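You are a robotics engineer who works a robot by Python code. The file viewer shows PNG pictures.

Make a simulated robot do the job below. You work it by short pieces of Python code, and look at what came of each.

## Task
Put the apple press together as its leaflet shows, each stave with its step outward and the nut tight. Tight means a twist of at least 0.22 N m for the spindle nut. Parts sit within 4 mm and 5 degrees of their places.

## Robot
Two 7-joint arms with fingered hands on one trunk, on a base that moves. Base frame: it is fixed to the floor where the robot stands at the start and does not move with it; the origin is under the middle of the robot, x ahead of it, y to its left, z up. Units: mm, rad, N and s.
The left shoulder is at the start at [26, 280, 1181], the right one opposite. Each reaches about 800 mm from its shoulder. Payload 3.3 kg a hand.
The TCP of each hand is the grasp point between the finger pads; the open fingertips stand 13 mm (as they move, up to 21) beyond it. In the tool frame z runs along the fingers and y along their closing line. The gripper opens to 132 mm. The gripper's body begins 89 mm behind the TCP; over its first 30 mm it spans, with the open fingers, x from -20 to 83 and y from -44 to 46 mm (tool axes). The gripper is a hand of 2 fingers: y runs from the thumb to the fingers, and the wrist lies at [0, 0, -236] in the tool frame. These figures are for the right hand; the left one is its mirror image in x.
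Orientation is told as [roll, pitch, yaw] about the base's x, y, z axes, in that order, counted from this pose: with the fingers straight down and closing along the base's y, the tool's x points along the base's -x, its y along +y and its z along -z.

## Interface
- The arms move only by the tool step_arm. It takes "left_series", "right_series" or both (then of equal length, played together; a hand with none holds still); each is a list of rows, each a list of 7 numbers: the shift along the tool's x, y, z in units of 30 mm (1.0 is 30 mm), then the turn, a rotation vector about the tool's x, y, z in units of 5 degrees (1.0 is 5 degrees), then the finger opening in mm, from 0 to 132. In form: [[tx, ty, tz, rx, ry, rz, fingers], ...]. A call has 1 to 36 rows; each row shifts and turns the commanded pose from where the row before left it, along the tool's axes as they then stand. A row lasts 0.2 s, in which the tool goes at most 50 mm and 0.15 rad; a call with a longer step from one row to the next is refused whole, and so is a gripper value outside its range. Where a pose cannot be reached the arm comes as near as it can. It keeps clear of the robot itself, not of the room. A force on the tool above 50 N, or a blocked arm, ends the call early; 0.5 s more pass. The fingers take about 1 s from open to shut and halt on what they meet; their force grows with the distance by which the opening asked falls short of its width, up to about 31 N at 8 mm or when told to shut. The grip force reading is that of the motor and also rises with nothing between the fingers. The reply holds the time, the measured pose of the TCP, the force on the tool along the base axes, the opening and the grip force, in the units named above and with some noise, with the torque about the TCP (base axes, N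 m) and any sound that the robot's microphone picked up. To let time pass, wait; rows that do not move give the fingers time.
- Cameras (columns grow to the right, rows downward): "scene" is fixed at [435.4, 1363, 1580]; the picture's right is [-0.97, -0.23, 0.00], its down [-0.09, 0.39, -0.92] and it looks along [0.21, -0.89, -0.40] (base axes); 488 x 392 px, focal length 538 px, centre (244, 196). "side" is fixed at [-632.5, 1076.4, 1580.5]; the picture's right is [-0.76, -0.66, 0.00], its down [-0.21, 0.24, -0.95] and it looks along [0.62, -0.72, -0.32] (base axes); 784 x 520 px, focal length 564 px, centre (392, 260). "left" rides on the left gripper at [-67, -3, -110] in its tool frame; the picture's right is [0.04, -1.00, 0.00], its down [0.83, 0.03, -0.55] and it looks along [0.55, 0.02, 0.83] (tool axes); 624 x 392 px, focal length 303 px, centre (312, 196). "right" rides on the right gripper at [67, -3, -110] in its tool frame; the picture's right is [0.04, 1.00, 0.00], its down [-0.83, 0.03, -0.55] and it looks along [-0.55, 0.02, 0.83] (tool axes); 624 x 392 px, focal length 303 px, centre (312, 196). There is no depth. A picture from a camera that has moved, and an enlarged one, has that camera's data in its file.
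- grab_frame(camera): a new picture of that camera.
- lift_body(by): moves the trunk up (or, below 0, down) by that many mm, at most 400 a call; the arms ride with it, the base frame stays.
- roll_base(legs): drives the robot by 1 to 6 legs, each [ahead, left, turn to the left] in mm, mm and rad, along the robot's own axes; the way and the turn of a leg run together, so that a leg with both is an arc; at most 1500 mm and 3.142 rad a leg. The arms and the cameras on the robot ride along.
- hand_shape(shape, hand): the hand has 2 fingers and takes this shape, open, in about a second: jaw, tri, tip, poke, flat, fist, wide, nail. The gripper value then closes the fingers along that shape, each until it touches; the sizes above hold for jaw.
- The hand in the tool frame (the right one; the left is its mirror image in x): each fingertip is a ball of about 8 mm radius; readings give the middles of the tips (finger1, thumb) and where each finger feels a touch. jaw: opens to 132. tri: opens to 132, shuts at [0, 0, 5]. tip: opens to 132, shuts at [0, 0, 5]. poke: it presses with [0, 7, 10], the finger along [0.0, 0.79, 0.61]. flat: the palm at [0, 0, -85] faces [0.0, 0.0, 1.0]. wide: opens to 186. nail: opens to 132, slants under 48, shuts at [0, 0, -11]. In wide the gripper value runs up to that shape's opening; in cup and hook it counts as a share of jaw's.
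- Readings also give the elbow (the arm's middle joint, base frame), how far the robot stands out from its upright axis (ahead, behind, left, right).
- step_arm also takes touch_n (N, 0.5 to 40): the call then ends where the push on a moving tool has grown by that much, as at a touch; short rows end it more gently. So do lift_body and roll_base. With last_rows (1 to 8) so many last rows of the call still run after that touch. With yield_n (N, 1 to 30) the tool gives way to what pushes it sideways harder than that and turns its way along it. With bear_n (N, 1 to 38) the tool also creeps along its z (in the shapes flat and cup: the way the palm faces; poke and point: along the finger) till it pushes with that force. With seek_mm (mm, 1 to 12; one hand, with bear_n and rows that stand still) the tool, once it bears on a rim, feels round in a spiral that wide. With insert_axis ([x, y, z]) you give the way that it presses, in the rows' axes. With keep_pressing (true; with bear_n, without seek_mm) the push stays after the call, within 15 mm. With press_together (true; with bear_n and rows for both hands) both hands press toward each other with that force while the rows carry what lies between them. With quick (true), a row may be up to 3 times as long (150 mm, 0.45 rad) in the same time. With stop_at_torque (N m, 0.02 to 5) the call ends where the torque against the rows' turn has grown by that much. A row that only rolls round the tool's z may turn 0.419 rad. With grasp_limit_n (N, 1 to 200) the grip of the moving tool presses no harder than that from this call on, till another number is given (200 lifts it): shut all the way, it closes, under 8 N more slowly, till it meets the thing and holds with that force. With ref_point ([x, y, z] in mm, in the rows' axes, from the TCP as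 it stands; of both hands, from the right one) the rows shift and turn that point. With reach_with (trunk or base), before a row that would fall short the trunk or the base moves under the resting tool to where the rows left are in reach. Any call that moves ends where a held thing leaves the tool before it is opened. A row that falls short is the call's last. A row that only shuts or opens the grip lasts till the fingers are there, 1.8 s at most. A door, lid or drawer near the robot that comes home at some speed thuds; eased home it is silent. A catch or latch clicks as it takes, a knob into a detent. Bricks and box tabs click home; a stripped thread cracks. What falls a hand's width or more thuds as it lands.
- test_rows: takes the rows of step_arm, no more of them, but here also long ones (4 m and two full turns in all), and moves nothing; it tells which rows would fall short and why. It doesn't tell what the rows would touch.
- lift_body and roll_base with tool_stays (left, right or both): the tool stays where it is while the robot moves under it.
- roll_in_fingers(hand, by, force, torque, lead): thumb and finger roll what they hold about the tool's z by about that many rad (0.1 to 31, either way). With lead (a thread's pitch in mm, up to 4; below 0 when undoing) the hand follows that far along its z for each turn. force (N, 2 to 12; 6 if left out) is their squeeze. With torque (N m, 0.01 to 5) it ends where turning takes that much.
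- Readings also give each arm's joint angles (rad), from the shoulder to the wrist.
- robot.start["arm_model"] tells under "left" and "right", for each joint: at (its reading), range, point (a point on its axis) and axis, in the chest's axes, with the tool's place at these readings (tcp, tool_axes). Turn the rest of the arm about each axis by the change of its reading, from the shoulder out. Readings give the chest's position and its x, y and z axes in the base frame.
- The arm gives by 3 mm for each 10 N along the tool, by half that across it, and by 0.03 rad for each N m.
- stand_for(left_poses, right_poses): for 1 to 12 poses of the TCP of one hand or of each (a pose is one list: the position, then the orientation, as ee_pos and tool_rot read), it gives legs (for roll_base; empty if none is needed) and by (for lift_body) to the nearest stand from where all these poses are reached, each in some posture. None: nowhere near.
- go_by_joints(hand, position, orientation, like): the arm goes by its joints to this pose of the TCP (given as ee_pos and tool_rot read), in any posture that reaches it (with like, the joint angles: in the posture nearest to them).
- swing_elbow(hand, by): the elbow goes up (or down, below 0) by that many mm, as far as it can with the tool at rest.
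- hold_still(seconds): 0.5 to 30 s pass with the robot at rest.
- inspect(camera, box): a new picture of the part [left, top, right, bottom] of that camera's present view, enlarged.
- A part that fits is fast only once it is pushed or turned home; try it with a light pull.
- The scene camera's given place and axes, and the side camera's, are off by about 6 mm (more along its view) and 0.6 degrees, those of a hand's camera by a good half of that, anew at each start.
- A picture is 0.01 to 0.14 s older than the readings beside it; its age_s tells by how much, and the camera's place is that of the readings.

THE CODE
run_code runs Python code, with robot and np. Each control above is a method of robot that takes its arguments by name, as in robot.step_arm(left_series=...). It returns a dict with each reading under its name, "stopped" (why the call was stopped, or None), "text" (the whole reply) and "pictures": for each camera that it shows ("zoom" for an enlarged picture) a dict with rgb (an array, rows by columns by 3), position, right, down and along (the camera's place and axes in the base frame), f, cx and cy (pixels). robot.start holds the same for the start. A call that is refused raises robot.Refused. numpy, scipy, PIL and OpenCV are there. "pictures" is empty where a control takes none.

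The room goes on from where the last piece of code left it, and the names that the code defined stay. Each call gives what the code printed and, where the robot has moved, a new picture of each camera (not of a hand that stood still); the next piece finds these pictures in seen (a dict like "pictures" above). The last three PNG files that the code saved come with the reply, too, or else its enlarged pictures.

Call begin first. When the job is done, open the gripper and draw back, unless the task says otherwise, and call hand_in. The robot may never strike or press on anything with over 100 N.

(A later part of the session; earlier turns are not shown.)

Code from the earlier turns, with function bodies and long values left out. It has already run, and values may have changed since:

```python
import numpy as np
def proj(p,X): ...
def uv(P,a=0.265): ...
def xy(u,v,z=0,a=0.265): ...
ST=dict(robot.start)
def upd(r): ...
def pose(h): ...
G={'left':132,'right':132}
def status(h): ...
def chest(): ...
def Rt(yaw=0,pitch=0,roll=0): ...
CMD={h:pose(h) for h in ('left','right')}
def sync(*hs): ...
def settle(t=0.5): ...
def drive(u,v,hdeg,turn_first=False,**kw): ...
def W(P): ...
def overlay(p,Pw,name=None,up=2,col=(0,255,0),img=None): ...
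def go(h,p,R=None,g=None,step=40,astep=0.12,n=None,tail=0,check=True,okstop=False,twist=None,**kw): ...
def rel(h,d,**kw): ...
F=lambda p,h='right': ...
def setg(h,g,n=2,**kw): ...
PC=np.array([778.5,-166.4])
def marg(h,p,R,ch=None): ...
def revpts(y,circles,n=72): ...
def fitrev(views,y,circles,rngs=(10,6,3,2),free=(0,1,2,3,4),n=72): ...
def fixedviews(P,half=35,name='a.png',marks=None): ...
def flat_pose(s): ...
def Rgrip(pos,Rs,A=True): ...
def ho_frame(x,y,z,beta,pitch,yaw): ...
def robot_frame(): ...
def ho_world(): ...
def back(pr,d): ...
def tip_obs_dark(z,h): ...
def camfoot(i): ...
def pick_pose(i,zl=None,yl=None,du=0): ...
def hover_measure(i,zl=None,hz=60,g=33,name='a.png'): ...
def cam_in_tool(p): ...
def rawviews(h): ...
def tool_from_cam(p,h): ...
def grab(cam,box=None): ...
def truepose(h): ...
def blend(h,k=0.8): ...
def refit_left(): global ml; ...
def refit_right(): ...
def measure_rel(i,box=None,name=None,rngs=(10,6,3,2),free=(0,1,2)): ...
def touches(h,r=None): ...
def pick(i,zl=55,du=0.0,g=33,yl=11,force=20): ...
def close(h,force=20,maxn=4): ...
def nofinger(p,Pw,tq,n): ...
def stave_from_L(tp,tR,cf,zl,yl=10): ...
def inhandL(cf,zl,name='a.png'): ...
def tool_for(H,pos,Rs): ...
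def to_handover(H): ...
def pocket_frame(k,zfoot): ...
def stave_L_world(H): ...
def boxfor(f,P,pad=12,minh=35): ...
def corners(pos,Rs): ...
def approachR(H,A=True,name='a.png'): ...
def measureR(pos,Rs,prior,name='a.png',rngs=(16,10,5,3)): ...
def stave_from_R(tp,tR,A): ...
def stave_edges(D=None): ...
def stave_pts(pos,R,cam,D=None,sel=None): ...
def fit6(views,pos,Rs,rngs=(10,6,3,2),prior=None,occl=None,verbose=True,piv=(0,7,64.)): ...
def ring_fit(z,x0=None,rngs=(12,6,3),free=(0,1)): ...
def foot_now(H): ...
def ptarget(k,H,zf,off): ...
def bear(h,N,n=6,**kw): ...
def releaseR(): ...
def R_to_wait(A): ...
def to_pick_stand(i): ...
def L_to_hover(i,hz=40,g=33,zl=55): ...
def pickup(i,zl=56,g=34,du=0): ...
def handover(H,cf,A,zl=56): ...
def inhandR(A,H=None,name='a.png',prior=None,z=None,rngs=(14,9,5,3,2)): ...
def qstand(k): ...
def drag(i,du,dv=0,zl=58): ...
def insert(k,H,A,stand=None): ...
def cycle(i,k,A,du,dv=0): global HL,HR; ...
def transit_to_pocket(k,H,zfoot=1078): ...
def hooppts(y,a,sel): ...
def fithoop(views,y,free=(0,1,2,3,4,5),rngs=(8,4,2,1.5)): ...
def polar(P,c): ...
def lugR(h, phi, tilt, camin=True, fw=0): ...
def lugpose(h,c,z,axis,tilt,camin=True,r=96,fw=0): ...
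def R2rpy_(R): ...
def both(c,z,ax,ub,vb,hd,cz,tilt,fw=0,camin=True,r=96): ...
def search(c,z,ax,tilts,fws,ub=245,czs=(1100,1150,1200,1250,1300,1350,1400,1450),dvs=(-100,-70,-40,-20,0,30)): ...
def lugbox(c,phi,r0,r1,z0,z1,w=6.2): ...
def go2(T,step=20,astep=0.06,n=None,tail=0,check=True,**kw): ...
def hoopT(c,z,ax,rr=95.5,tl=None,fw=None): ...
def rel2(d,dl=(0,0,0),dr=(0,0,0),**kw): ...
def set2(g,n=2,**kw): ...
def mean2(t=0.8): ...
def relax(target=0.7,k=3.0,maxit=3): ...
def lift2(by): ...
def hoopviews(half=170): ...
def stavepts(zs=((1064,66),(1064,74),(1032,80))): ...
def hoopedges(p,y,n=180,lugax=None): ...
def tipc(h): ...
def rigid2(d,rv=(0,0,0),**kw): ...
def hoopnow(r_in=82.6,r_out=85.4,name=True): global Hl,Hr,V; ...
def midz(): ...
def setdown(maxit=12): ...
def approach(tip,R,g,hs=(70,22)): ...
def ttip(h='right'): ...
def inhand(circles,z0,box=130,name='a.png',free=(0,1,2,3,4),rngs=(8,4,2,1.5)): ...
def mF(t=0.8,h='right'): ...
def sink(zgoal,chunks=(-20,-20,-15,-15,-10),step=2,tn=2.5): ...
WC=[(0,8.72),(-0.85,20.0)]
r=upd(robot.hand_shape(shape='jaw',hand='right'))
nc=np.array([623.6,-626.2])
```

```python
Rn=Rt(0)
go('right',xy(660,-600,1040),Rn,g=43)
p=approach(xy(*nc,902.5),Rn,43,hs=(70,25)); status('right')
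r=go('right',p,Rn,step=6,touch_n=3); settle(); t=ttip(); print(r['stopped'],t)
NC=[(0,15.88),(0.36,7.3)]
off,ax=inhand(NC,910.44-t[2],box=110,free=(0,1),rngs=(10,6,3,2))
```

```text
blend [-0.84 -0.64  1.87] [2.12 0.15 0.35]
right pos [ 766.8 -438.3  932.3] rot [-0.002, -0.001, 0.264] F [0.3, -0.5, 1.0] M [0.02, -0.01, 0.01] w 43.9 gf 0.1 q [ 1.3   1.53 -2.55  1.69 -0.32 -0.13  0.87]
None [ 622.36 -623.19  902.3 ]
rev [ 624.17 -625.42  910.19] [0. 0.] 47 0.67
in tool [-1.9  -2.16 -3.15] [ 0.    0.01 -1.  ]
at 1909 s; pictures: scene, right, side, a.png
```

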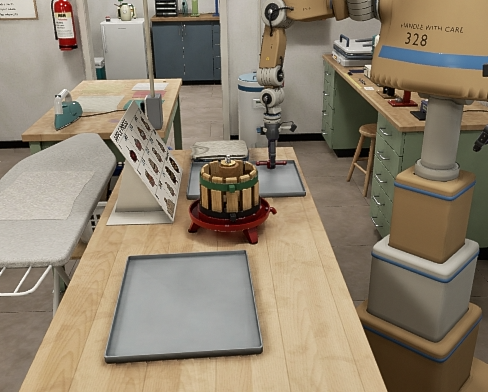

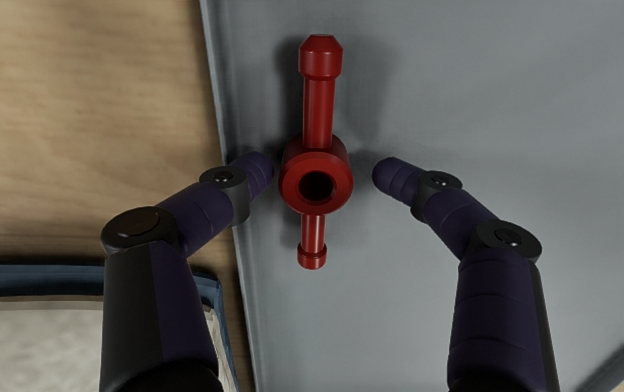

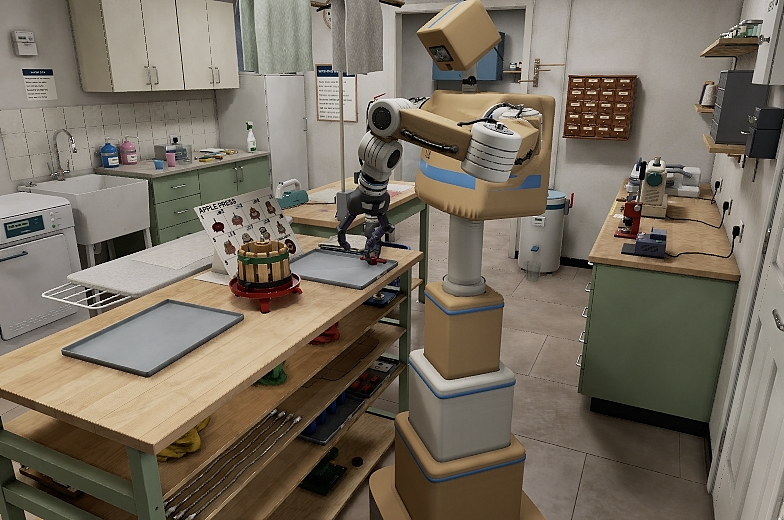

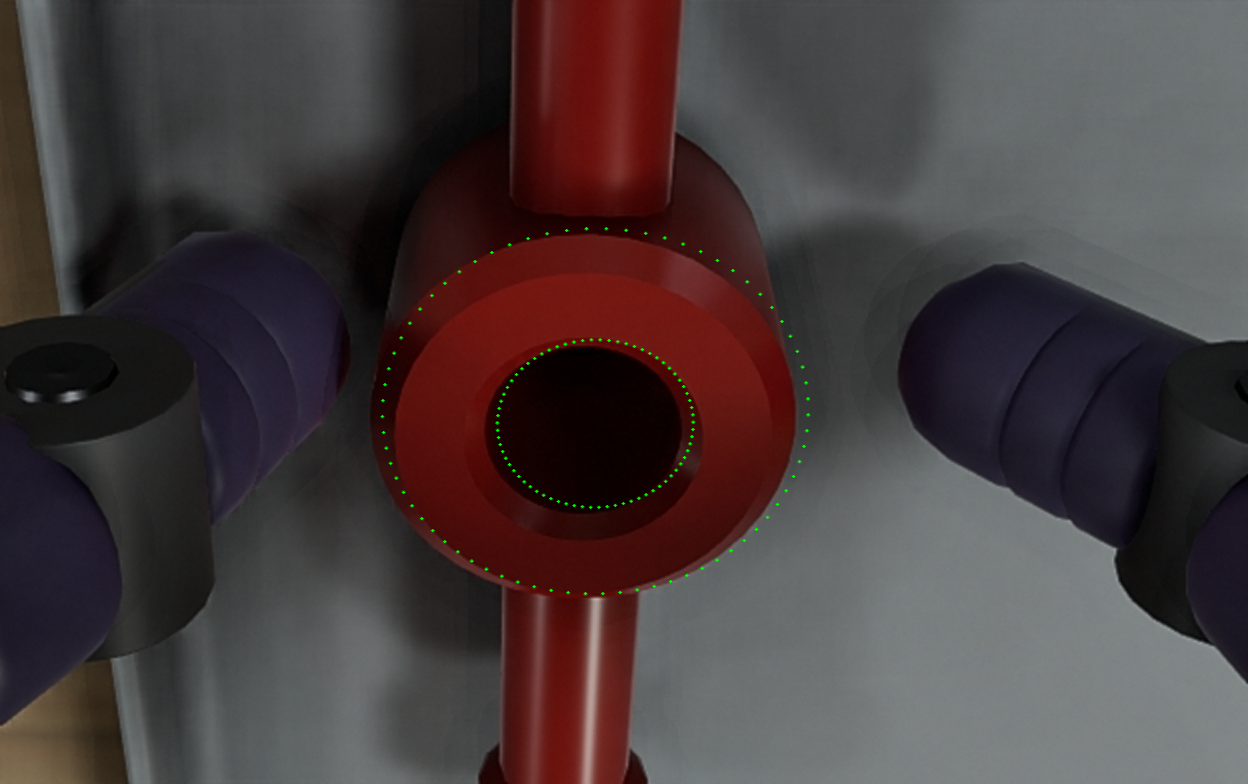

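```python
rel('right',[2.3,-3.0,0],n=2); settle(); t=ttip()
off,ax=inhand(NC,910.44-t[2],box=110,free=(0,1),rngs=(10,6,3,2))
if np.hypot(*off[:2])>0.7:
    go('right',CMD['right'][0]+CMD['right'][1]@np.r_[off[:2],0],n=1); settle(); off,ax=inhand(NC,910.44-ttip()[2],box=110,free=(0,1),rngs=(10,6,3,2))
close('right',22); rel('right',[0,0,20],step=5); mF()
off,ax=inhand(NC,8,box=110,name='b.png',rngs=(8,4,2,1.5))
```

```text
rev [ 625.19 -626.85  910.61] [0. 0.] 144 0.25
in tool [ 0.33 -0.59 -3.49] [ 0.  0. -1.]
right closed w 28.1 gf 9.9 ['right_touch: [[1.7, 16.5, 5.5], [0.4, -16.2, 3.7]]'] F [0.1, -0.4, -0.2]
F [-0.11 -0.09 -1.88] tip [ 625.67 -627.81  922.44] w 27.2
rev [ 623.45 -627.27  931.52] [0.11 0.38] 139 0.25
in tool [ 2.36  0.71 -4.02] [-0.01  0.   -1.  ]
at 1916 s; pictures: scene, right, side, a.png, b.png
```

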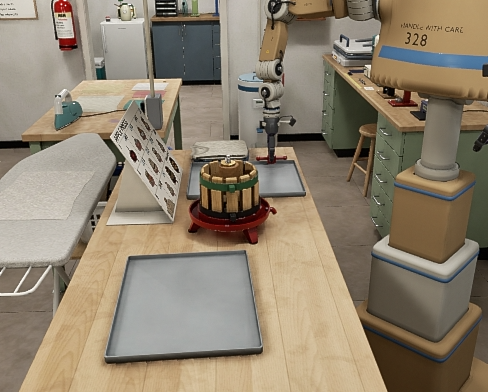

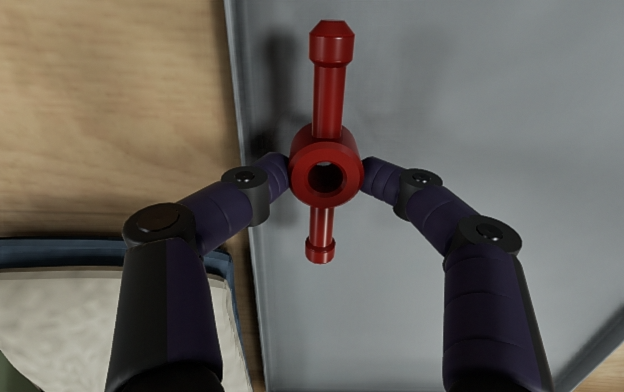

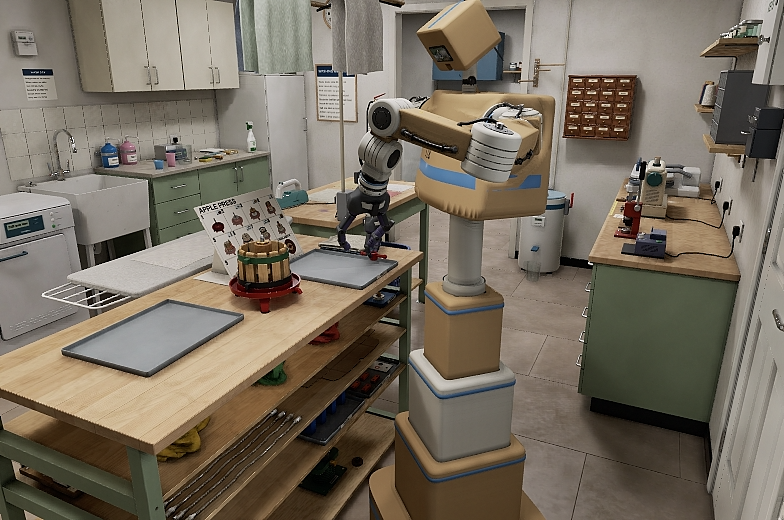

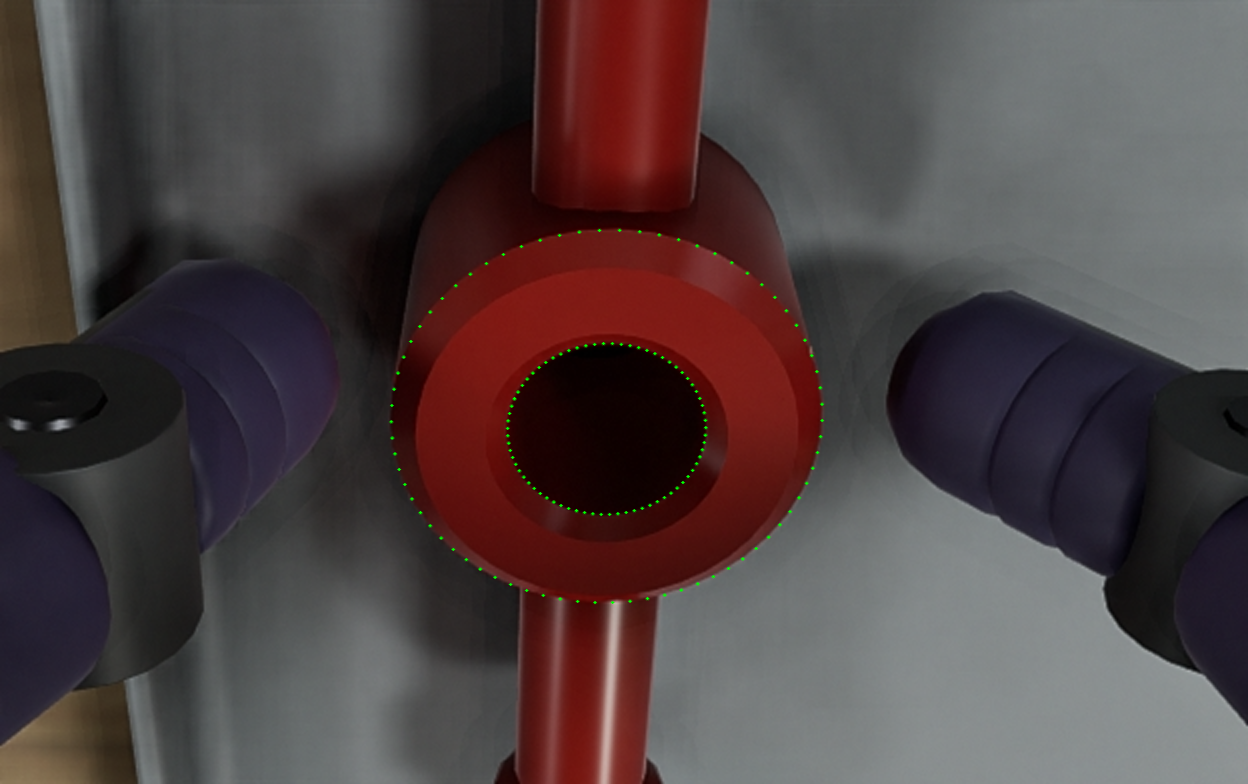

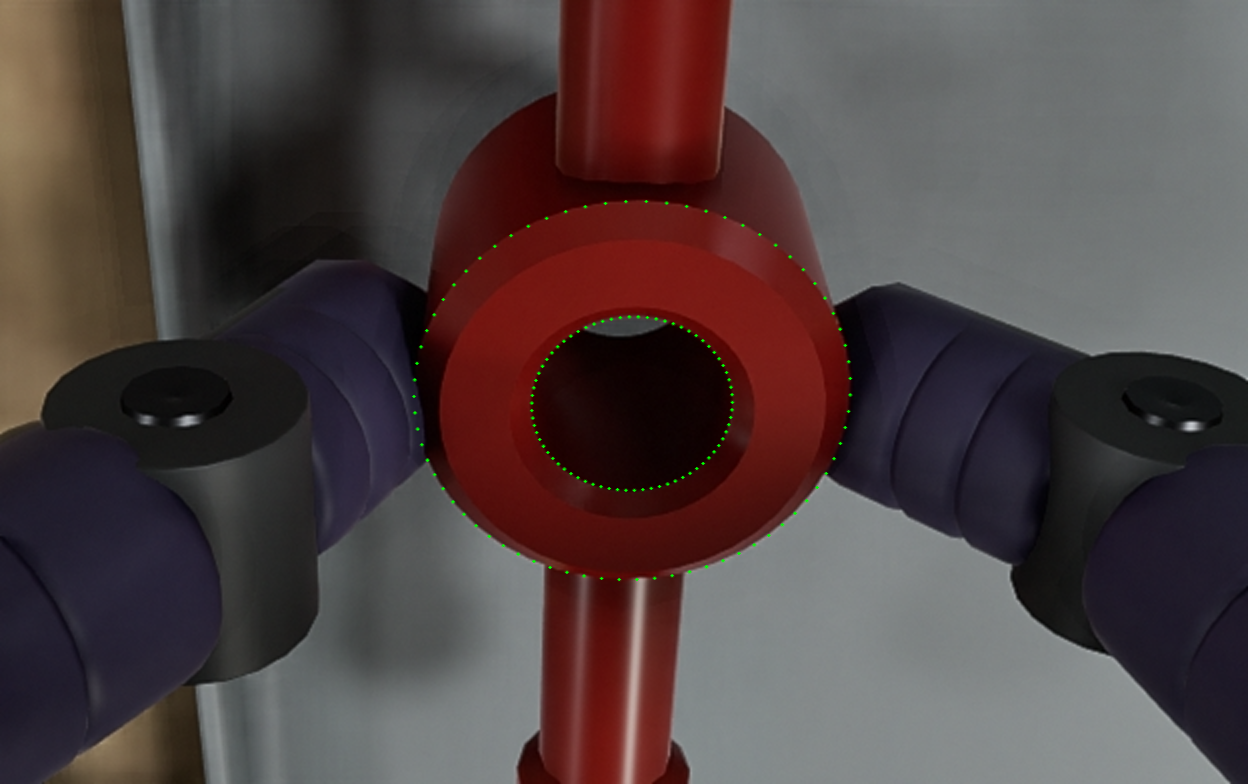

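```python
for i in range(2):
    settle(4); print(ST['right_width'],ST['right_gripper_force'],ST['right_fingertips']); off,ax=inhand(NC,9,box=110,name='b.png',rngs=(12,8,4,2,1.5))
```

```text
27.2 22.2 [[-0.2, 20.7, 3.5], [-0.4, -19.9, 3.4]]
rev [ 621.64 -627.5   938.41] [10.68  9.94] 37 0.36
in tool [  4.17   0.51 -10.91] [-0.17 -0.18 -0.97]
27.2 22.6 [[-0.2, 20.7, 3.5], [-0.4, -19.9, 3.4]]
rev [ 621.85 -627.48  938.08] [10.6  9.7] 38 0.37
in tool [  3.96   0.53 -10.58] [-0.17 -0.18 -0.97]
at 1924 s; pictures: scene, side, b.png
```

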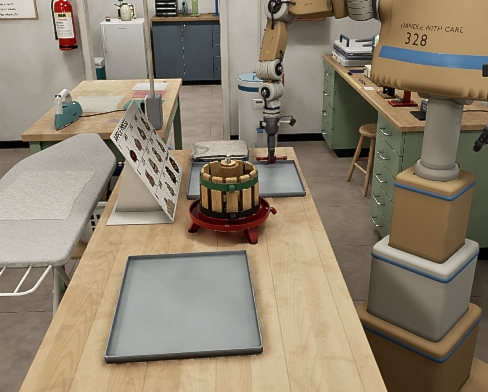

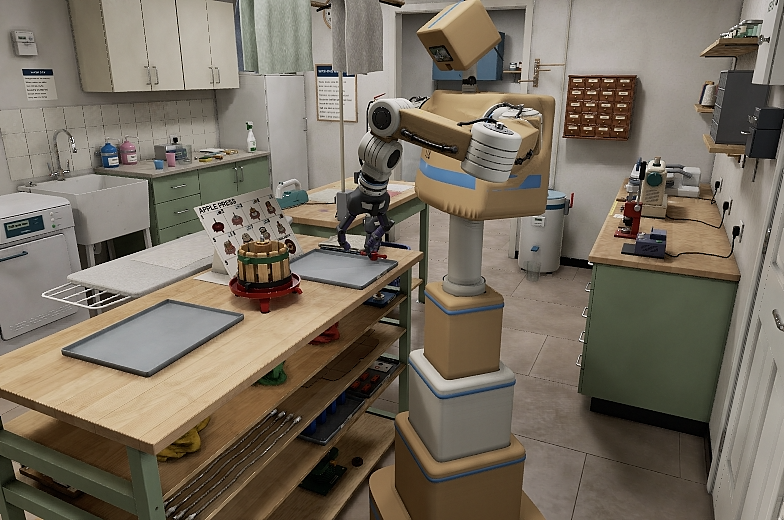

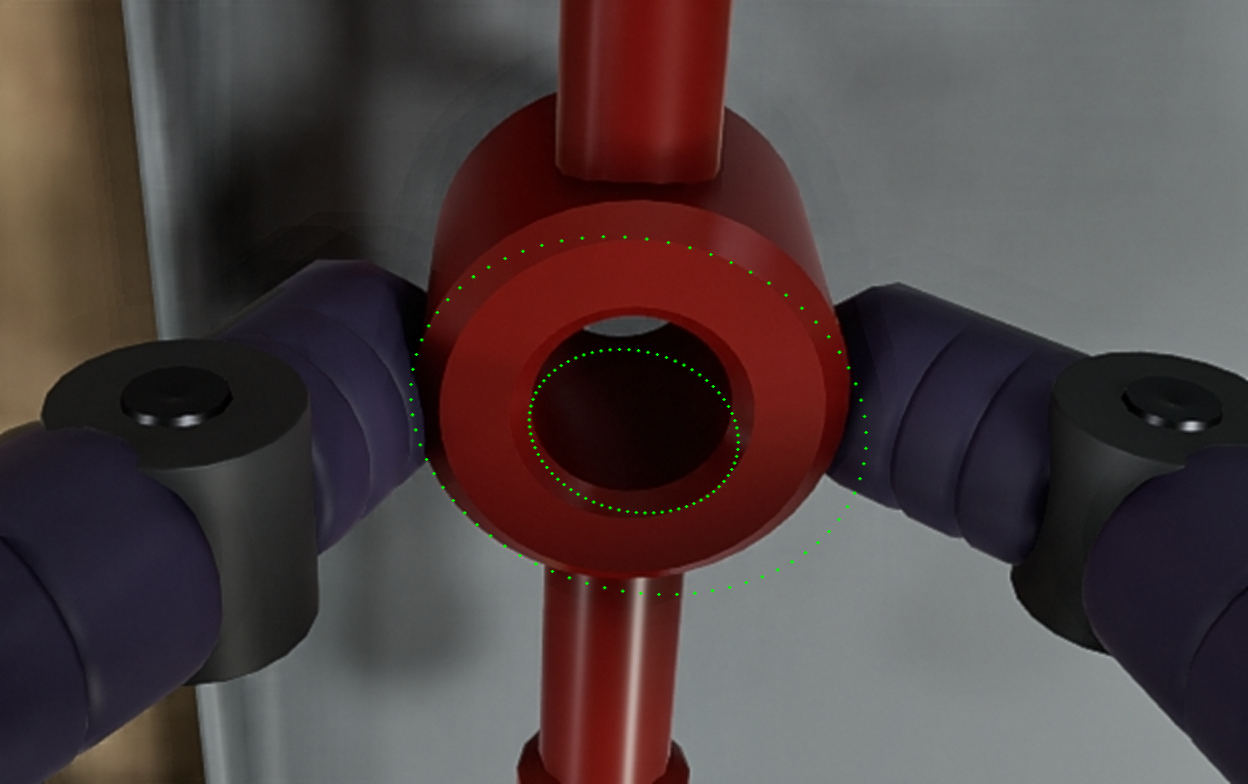

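```python
NOFF=np.array([2.36,0.71,-4.02])
def nutfit(name='b.png',guess=None,free=(0,1,2,3,4),box=110,rngs=(5,3,2,1.5)):
    g=NOFF if guess is None else guess
    f=F(grab('right')); c=proj(f,pose('right')[0]); zz=grab('right',[c[0]-box,c[1]-box*0.63,c[0]+box,c[1]+box*0.63]); tp,tR=zz['tool']; z=F(zz)
    t=uv(tp+tR@g); y=fitrev([z],[t[0],t[1],t[2],0,0],NC,rngs=rngs,free=free)
    overlay(z,revpts(y,NC)[0],name)
    off=tR.T@(W(y[:3])-tp); print('in tool',off.round(2)); return off,y
go('right',xy(700,-540,1040),step=15); go('right',xy(740,-440,1145),step=15)
drive(196,-180,45); print(ttip())
def nutpose(c,ztcp,yaw):
    R=Rt(np.radians(yaw)); return xy(c[0],c[1],ztcp)-R@np.r_[NOFF[:2],0],R
go('right',*nutpose(PC,1140,0),step=15); status('right')
go('right',*nutpose(PC,1140,120),twist=-np.radians(120),astep=0.1); status('right')
go('right',*nutpose(PC,1140,235),twist=-np.radians(115),astep=0.1); status('right'); settle(); blend('right')
go('right',*nutpose(PC,1126,235),step=5); settle(); nutfit()
o=fixedviews(xy(778,-166,1100),half=70,name='a.png')
```

```text
base [ 196.96 -181.42   45.03]
[ 782.33 -318.25 1139.05]
right pos [ 798.1   42.9 1139.5] rot [0.002, -0.005, 0.265] F [-0.4, 0.2, -1.8] M [-0.01, 0.02, 0.0] w 26.9 gf 22.4 q [ 1.78  0.82 -2.04  1.46 -1.26  0.17  1.42]
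right pos [ 793.1   46.  1139.7] rot [-0.005, 0.003, 2.365] F [-0.3, 0.1, -1.9] M [0.05, 0.03, -0.03] w 26.9 gf 22.2 q [ 1.85  0.78 -2.19  1.49 -1.17  0.23 -0.62]
right pos [ 792.6   39.5 1140.2] rot [0.002, -0.004, -1.913] F [0.1, 0.1, -1.8] M [0.01, -0.03, 0.04] w 26.8 gf 21.8 q [ 1.89  0.79 -2.23  1.51 -1.15  0.24 -2.62]
rev [ 779.07 -164.09 1129.91] [-0.26  0.51] 135 0.24
in tool [ 3.94  0.75 -3.76]
at 1946 s; pictures: scene, right, left, side, b.png, a.png
```

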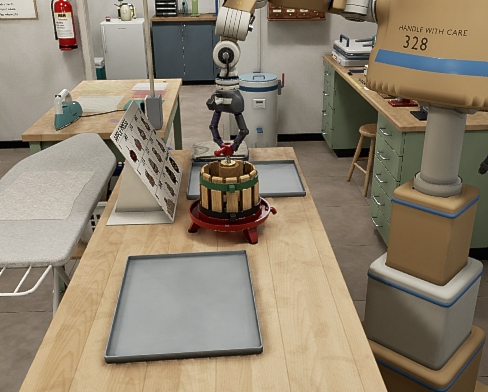

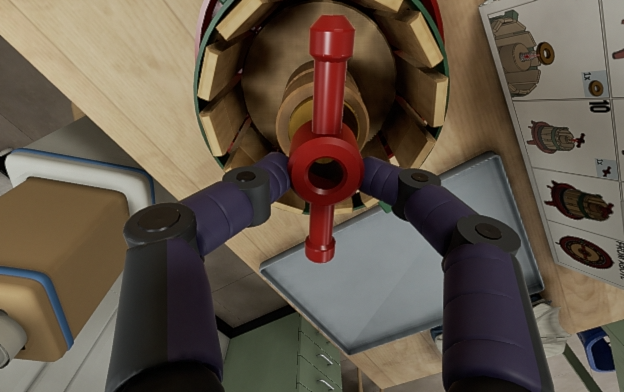

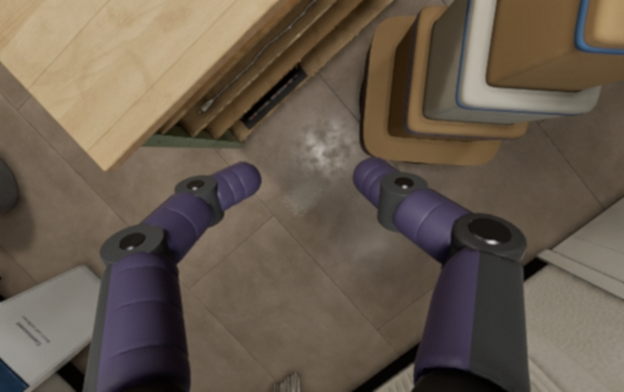

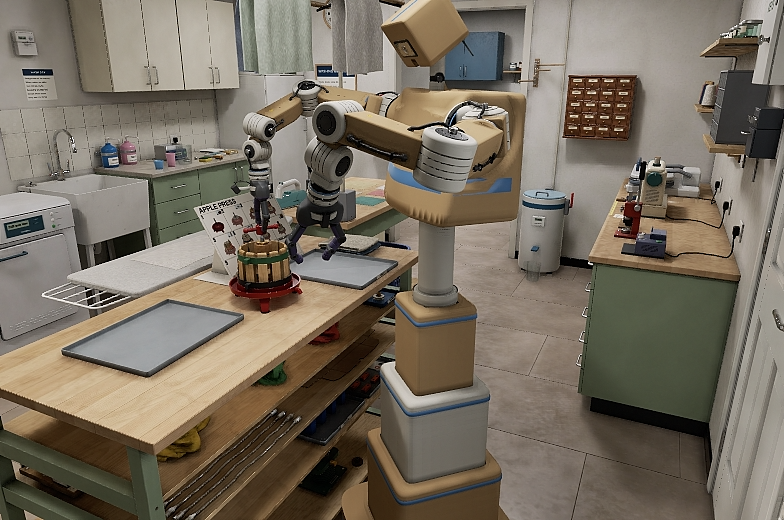

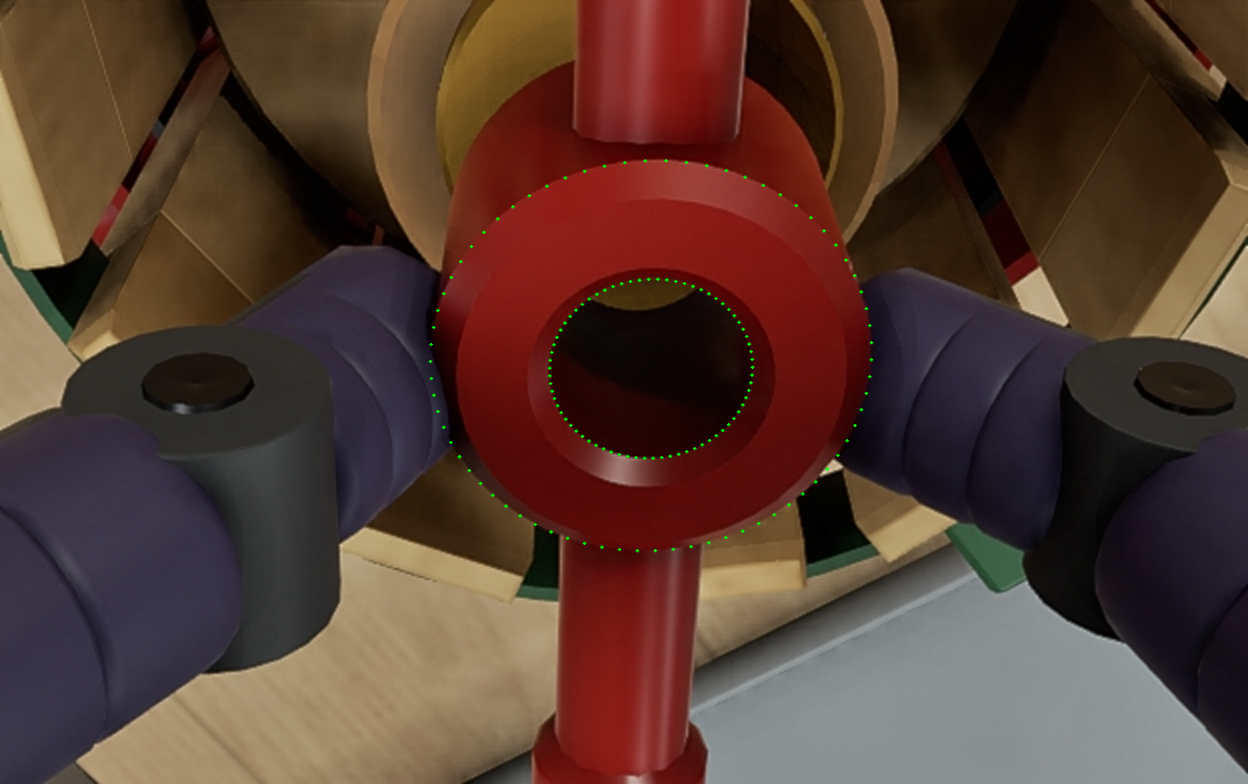

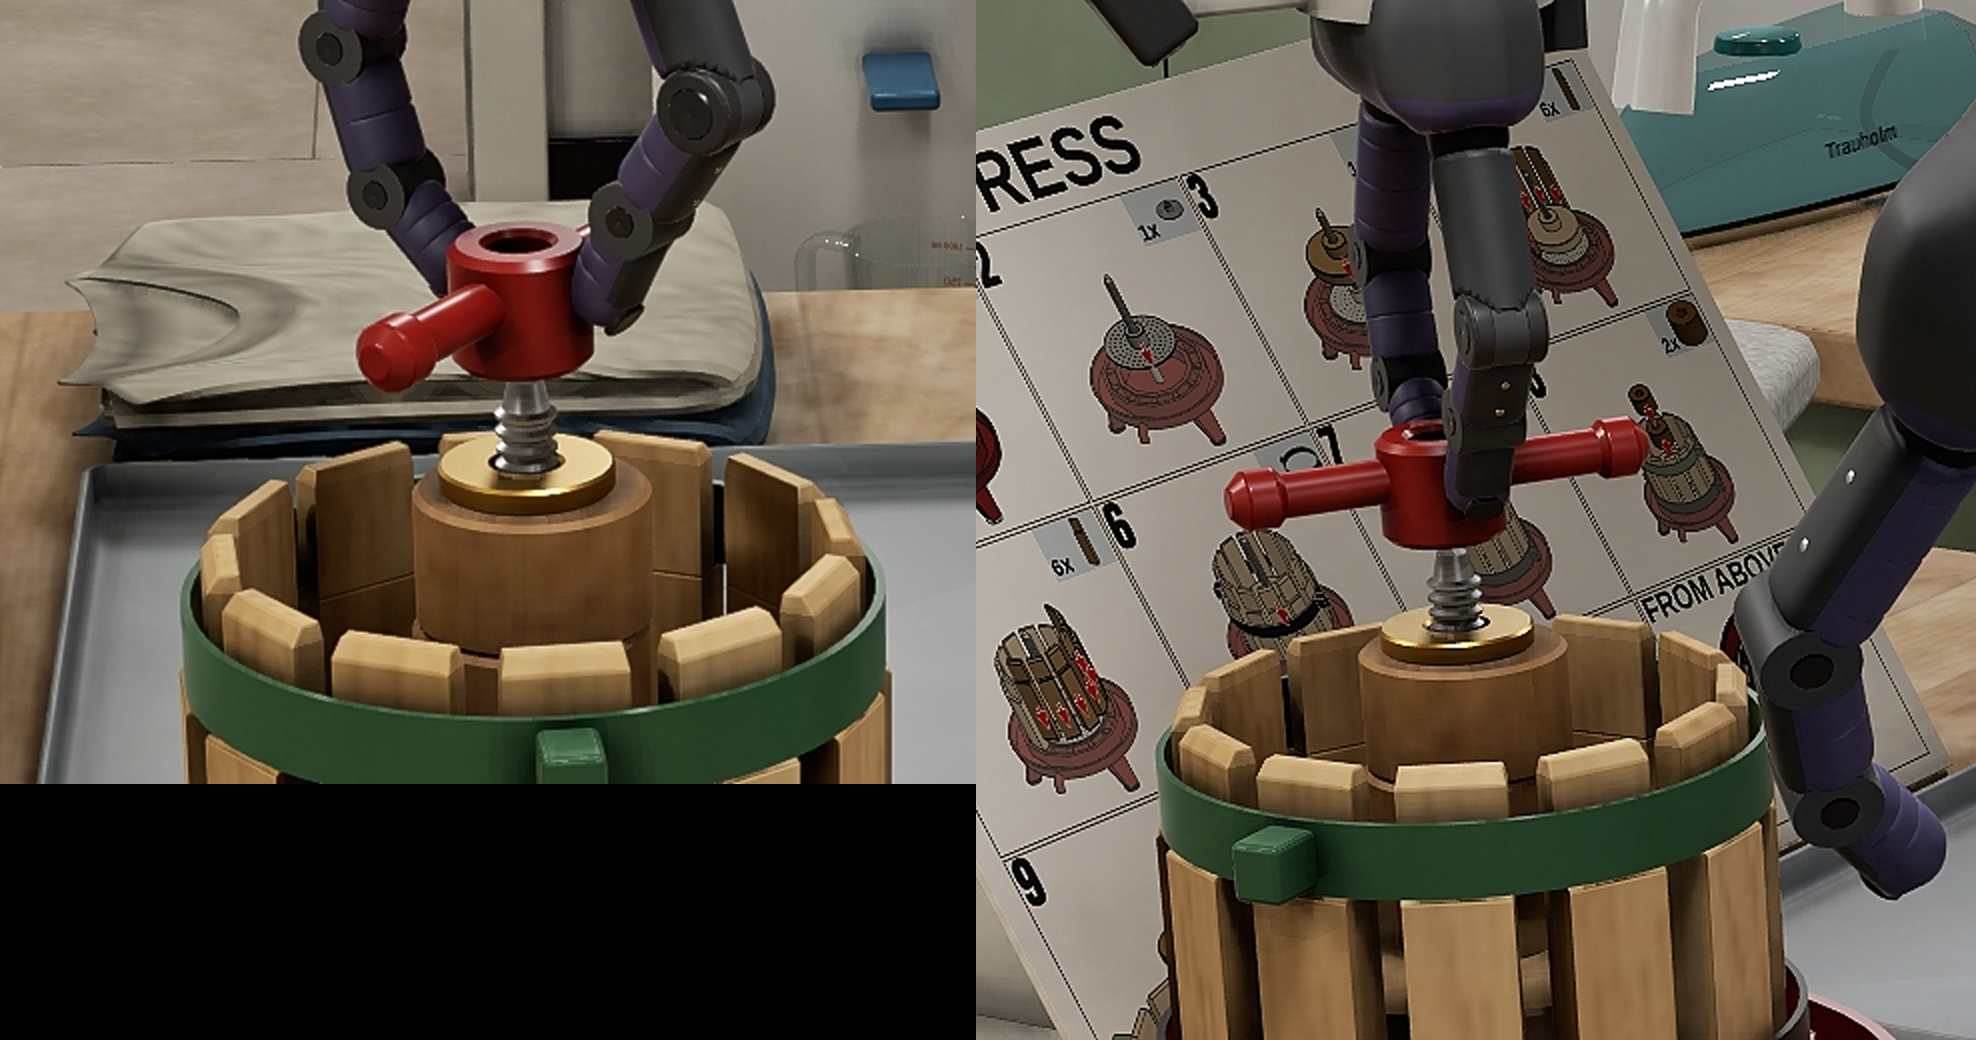

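```python
NOFF=np.array([3.94,0.75,-3.76])
rel('right',[-0.5,-2.4,-3],n=2); r=rel('right',[0,0,-22],step=1,touch_n=2,check=False); mF(); print(uv(truepose('right')[0]),ST['right_moment'])
off,y=nutfit()
o=fixedviews(xy(778,-166,1095),half=70,name='a.png')
```

```text
STOPPED: stopped in row 7 (right hand): the force on the tool changed by as much as was asked; the commanded pose now lies on the row's line, as far along as the tool got
F [-0.79  0.11 -1.53] tip [ 775.43 -168.87 1112.24] w 26.6
[ 775.4  -168.89 1117.24] [0.0, 0.01, 0.05]
rev [ 778.15 -165.86 1121.34] [ 0.65 -0.06] 134 0.24
in tool [ 4.04  0.53 -3.97]
at 1949 s; pictures: scene, right, side, b.png, a.png
```

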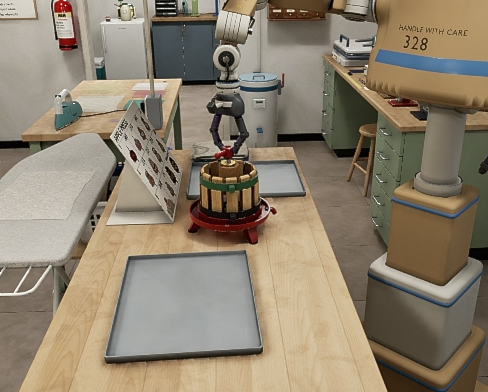

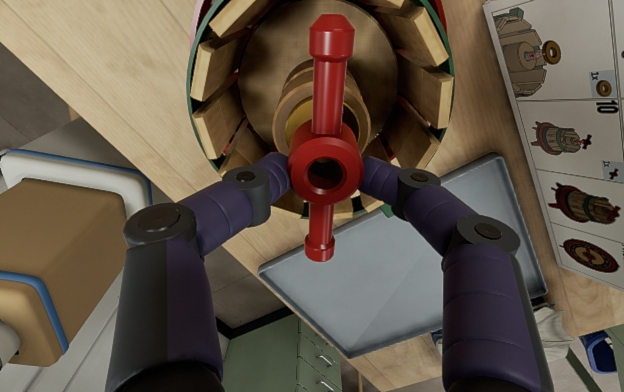

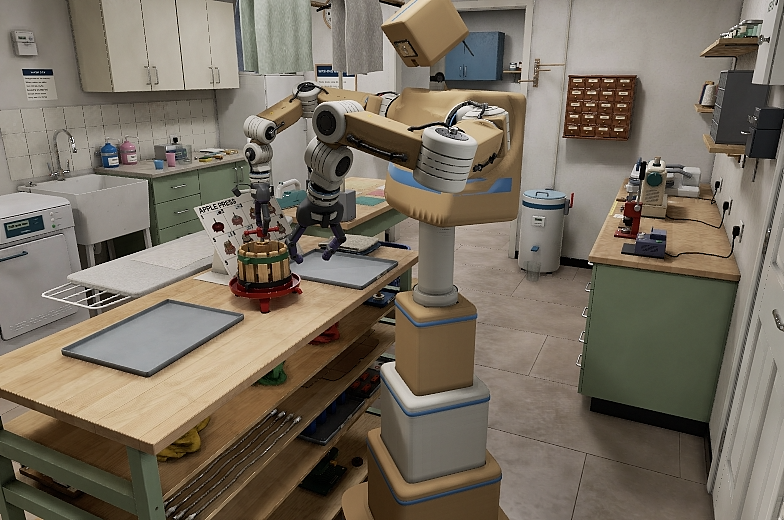

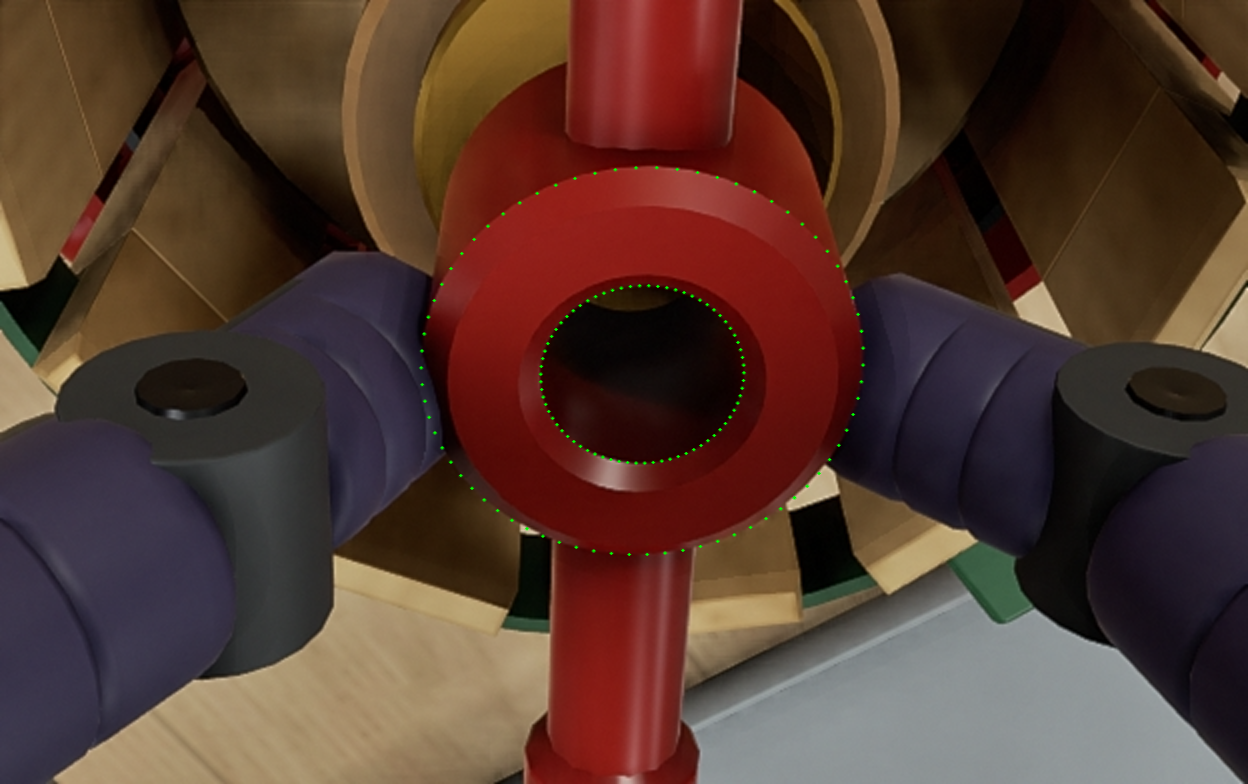

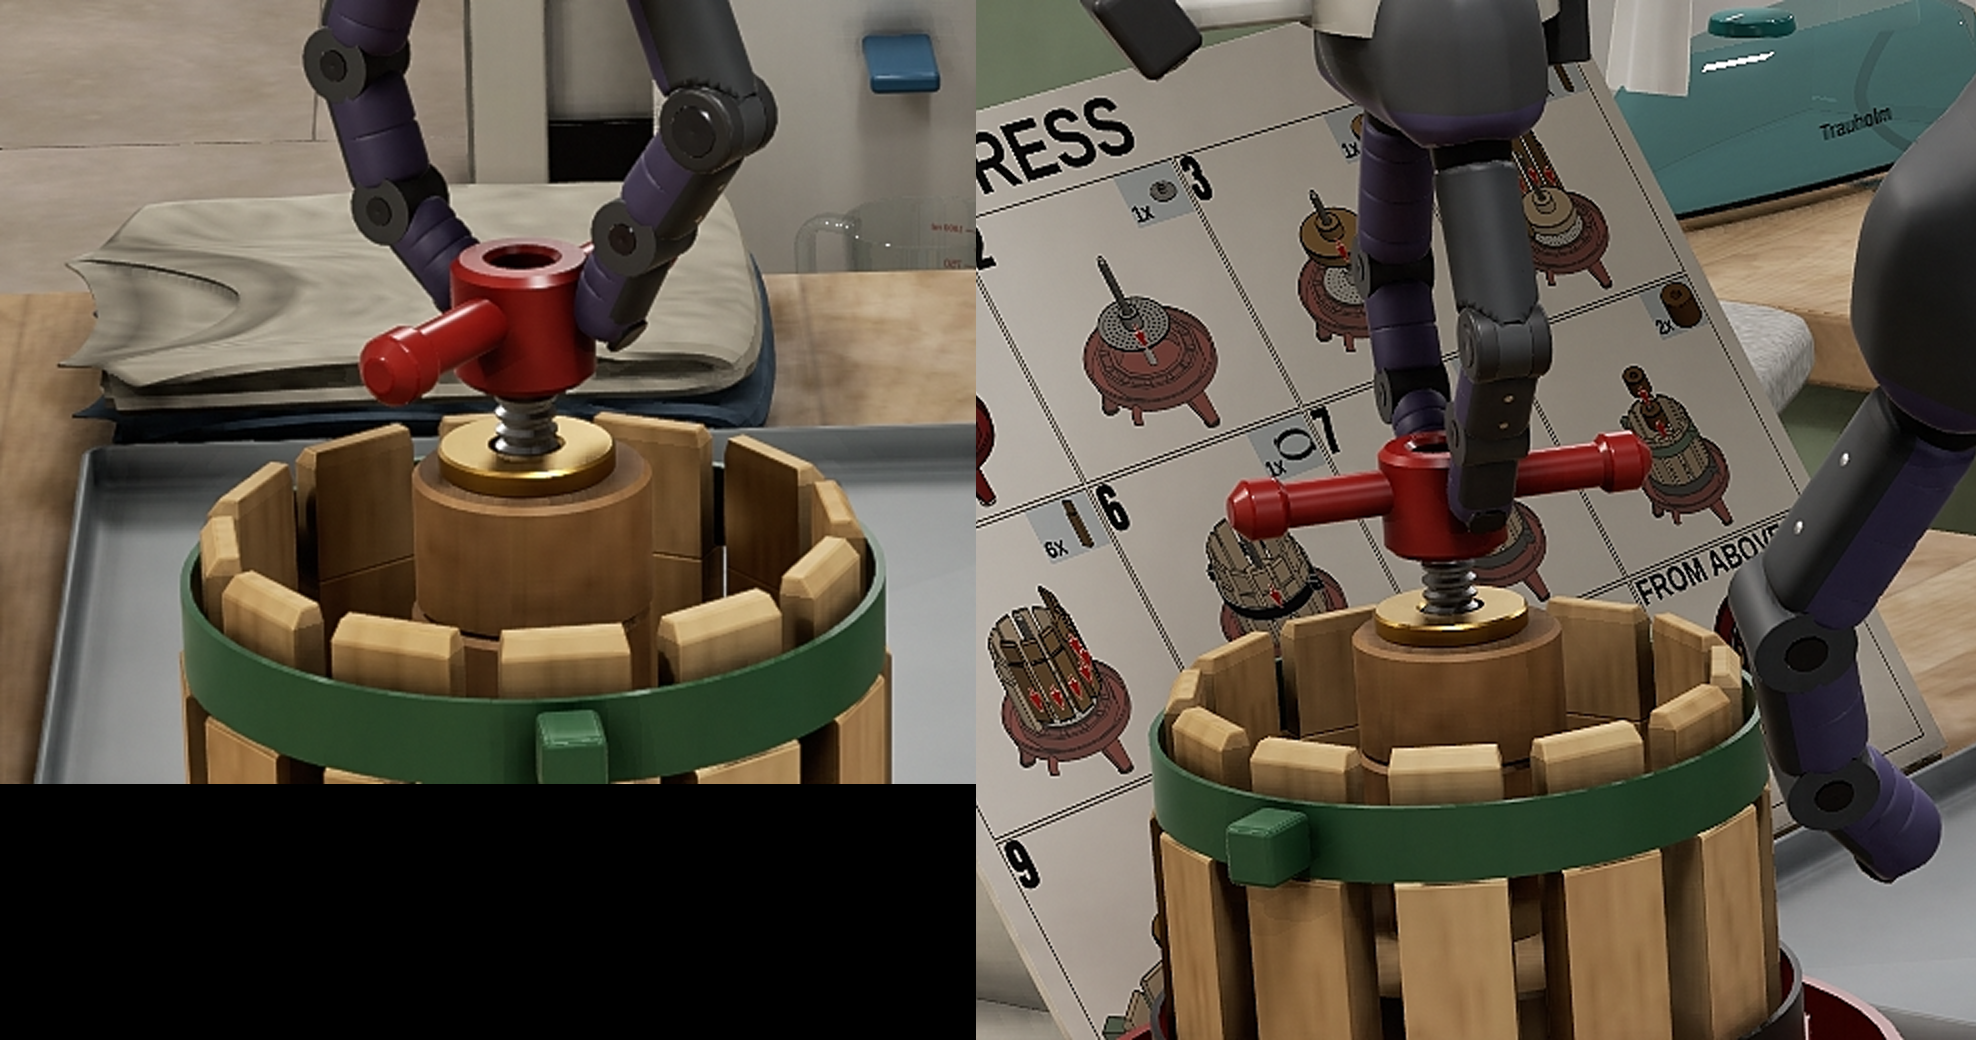

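```python
NOFF=np.array([4.04,0.6,-3.97])
def yawnow():
    R=pose('right')[1]; y=uv(R[:,1]); return (np.degrees(np.arctan2(y[1],y[0]))-90)%360
def turn(deg,per=5,N=3,tq=0.15,tail=0):
    n=int(np.ceil(abs(deg)/per)); rows=[[0,0,0,0,0,float(deg/n/5),float(G['right'])]]*n+[[0,0,0,0,0,0,float(G['right'])]]*tail
    kw={}
    if N: kw['bear_n']=N
    if tq: kw['stop_at_torque']=tq
    r=upd(robot.step_arm(right_series=rows,ref_point=[float(NOFF[0]),float(NOFF[1]),0.],**kw)); sync('right')
    tp,tR=truepose('right')
    print('yaw %.1f q7 %.2f'%(yawnow(),ST['right_joint angles'][6]),'axis',uv(tp+tR@np.r_[NOFF[:2],0]).round(1),'F',uv(np.array(r['right_contact_force'])).round(1),'M',r['right_moment'],'w',r['right_width'],'gf',r['right_gripper_force'])
    return r
rel('right',[-0.3,0,0],n=1,check=False)
r=bear('right',3,6); print(uv(truepose('right')[0]),r['right_contact_force'],r.get('right_mean force'))
for k in range(3):
    r=turn(30,3)
    if r['stopped']: break
off,y=nutfit()
o=fixedviews(xy(778,-166,1095),half=70,name='a.png')
```

```text
[ 775.07 -168.74 1116.81] [-0.8, -1.3, 1.6] [-1.03, -0.42, 1.13]
yaw 205.1 q7 -2.11 axis [ 778.7 -166.2 1117.4] F [-1.5  0.7  1.4] M [-0.03, -0.04, 0.03] w 27.0 gf 21.9
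yaw 175.4 q7 -1.62 axis [ 777.5 -166.6 1116.4] F [0.1 1.  2.2] M [-0.03, -0.02, 0.07] w 27.2 gf 22.2
yaw 145.4 q7 -1.13 axis [ 777.5 -166.1 1116.1] F [0.2 2.  0.7] M [-0.02, -0.01, 0.08] w 27.6 gf 21.7
rev [ 778.14 -166.75 1120.46] [-0.  -0.4] 133 0.25
in tool [ 4.65  0.55 -4.46]
at 1958 s; pictures: scene, right, side, b.png, a.png
```

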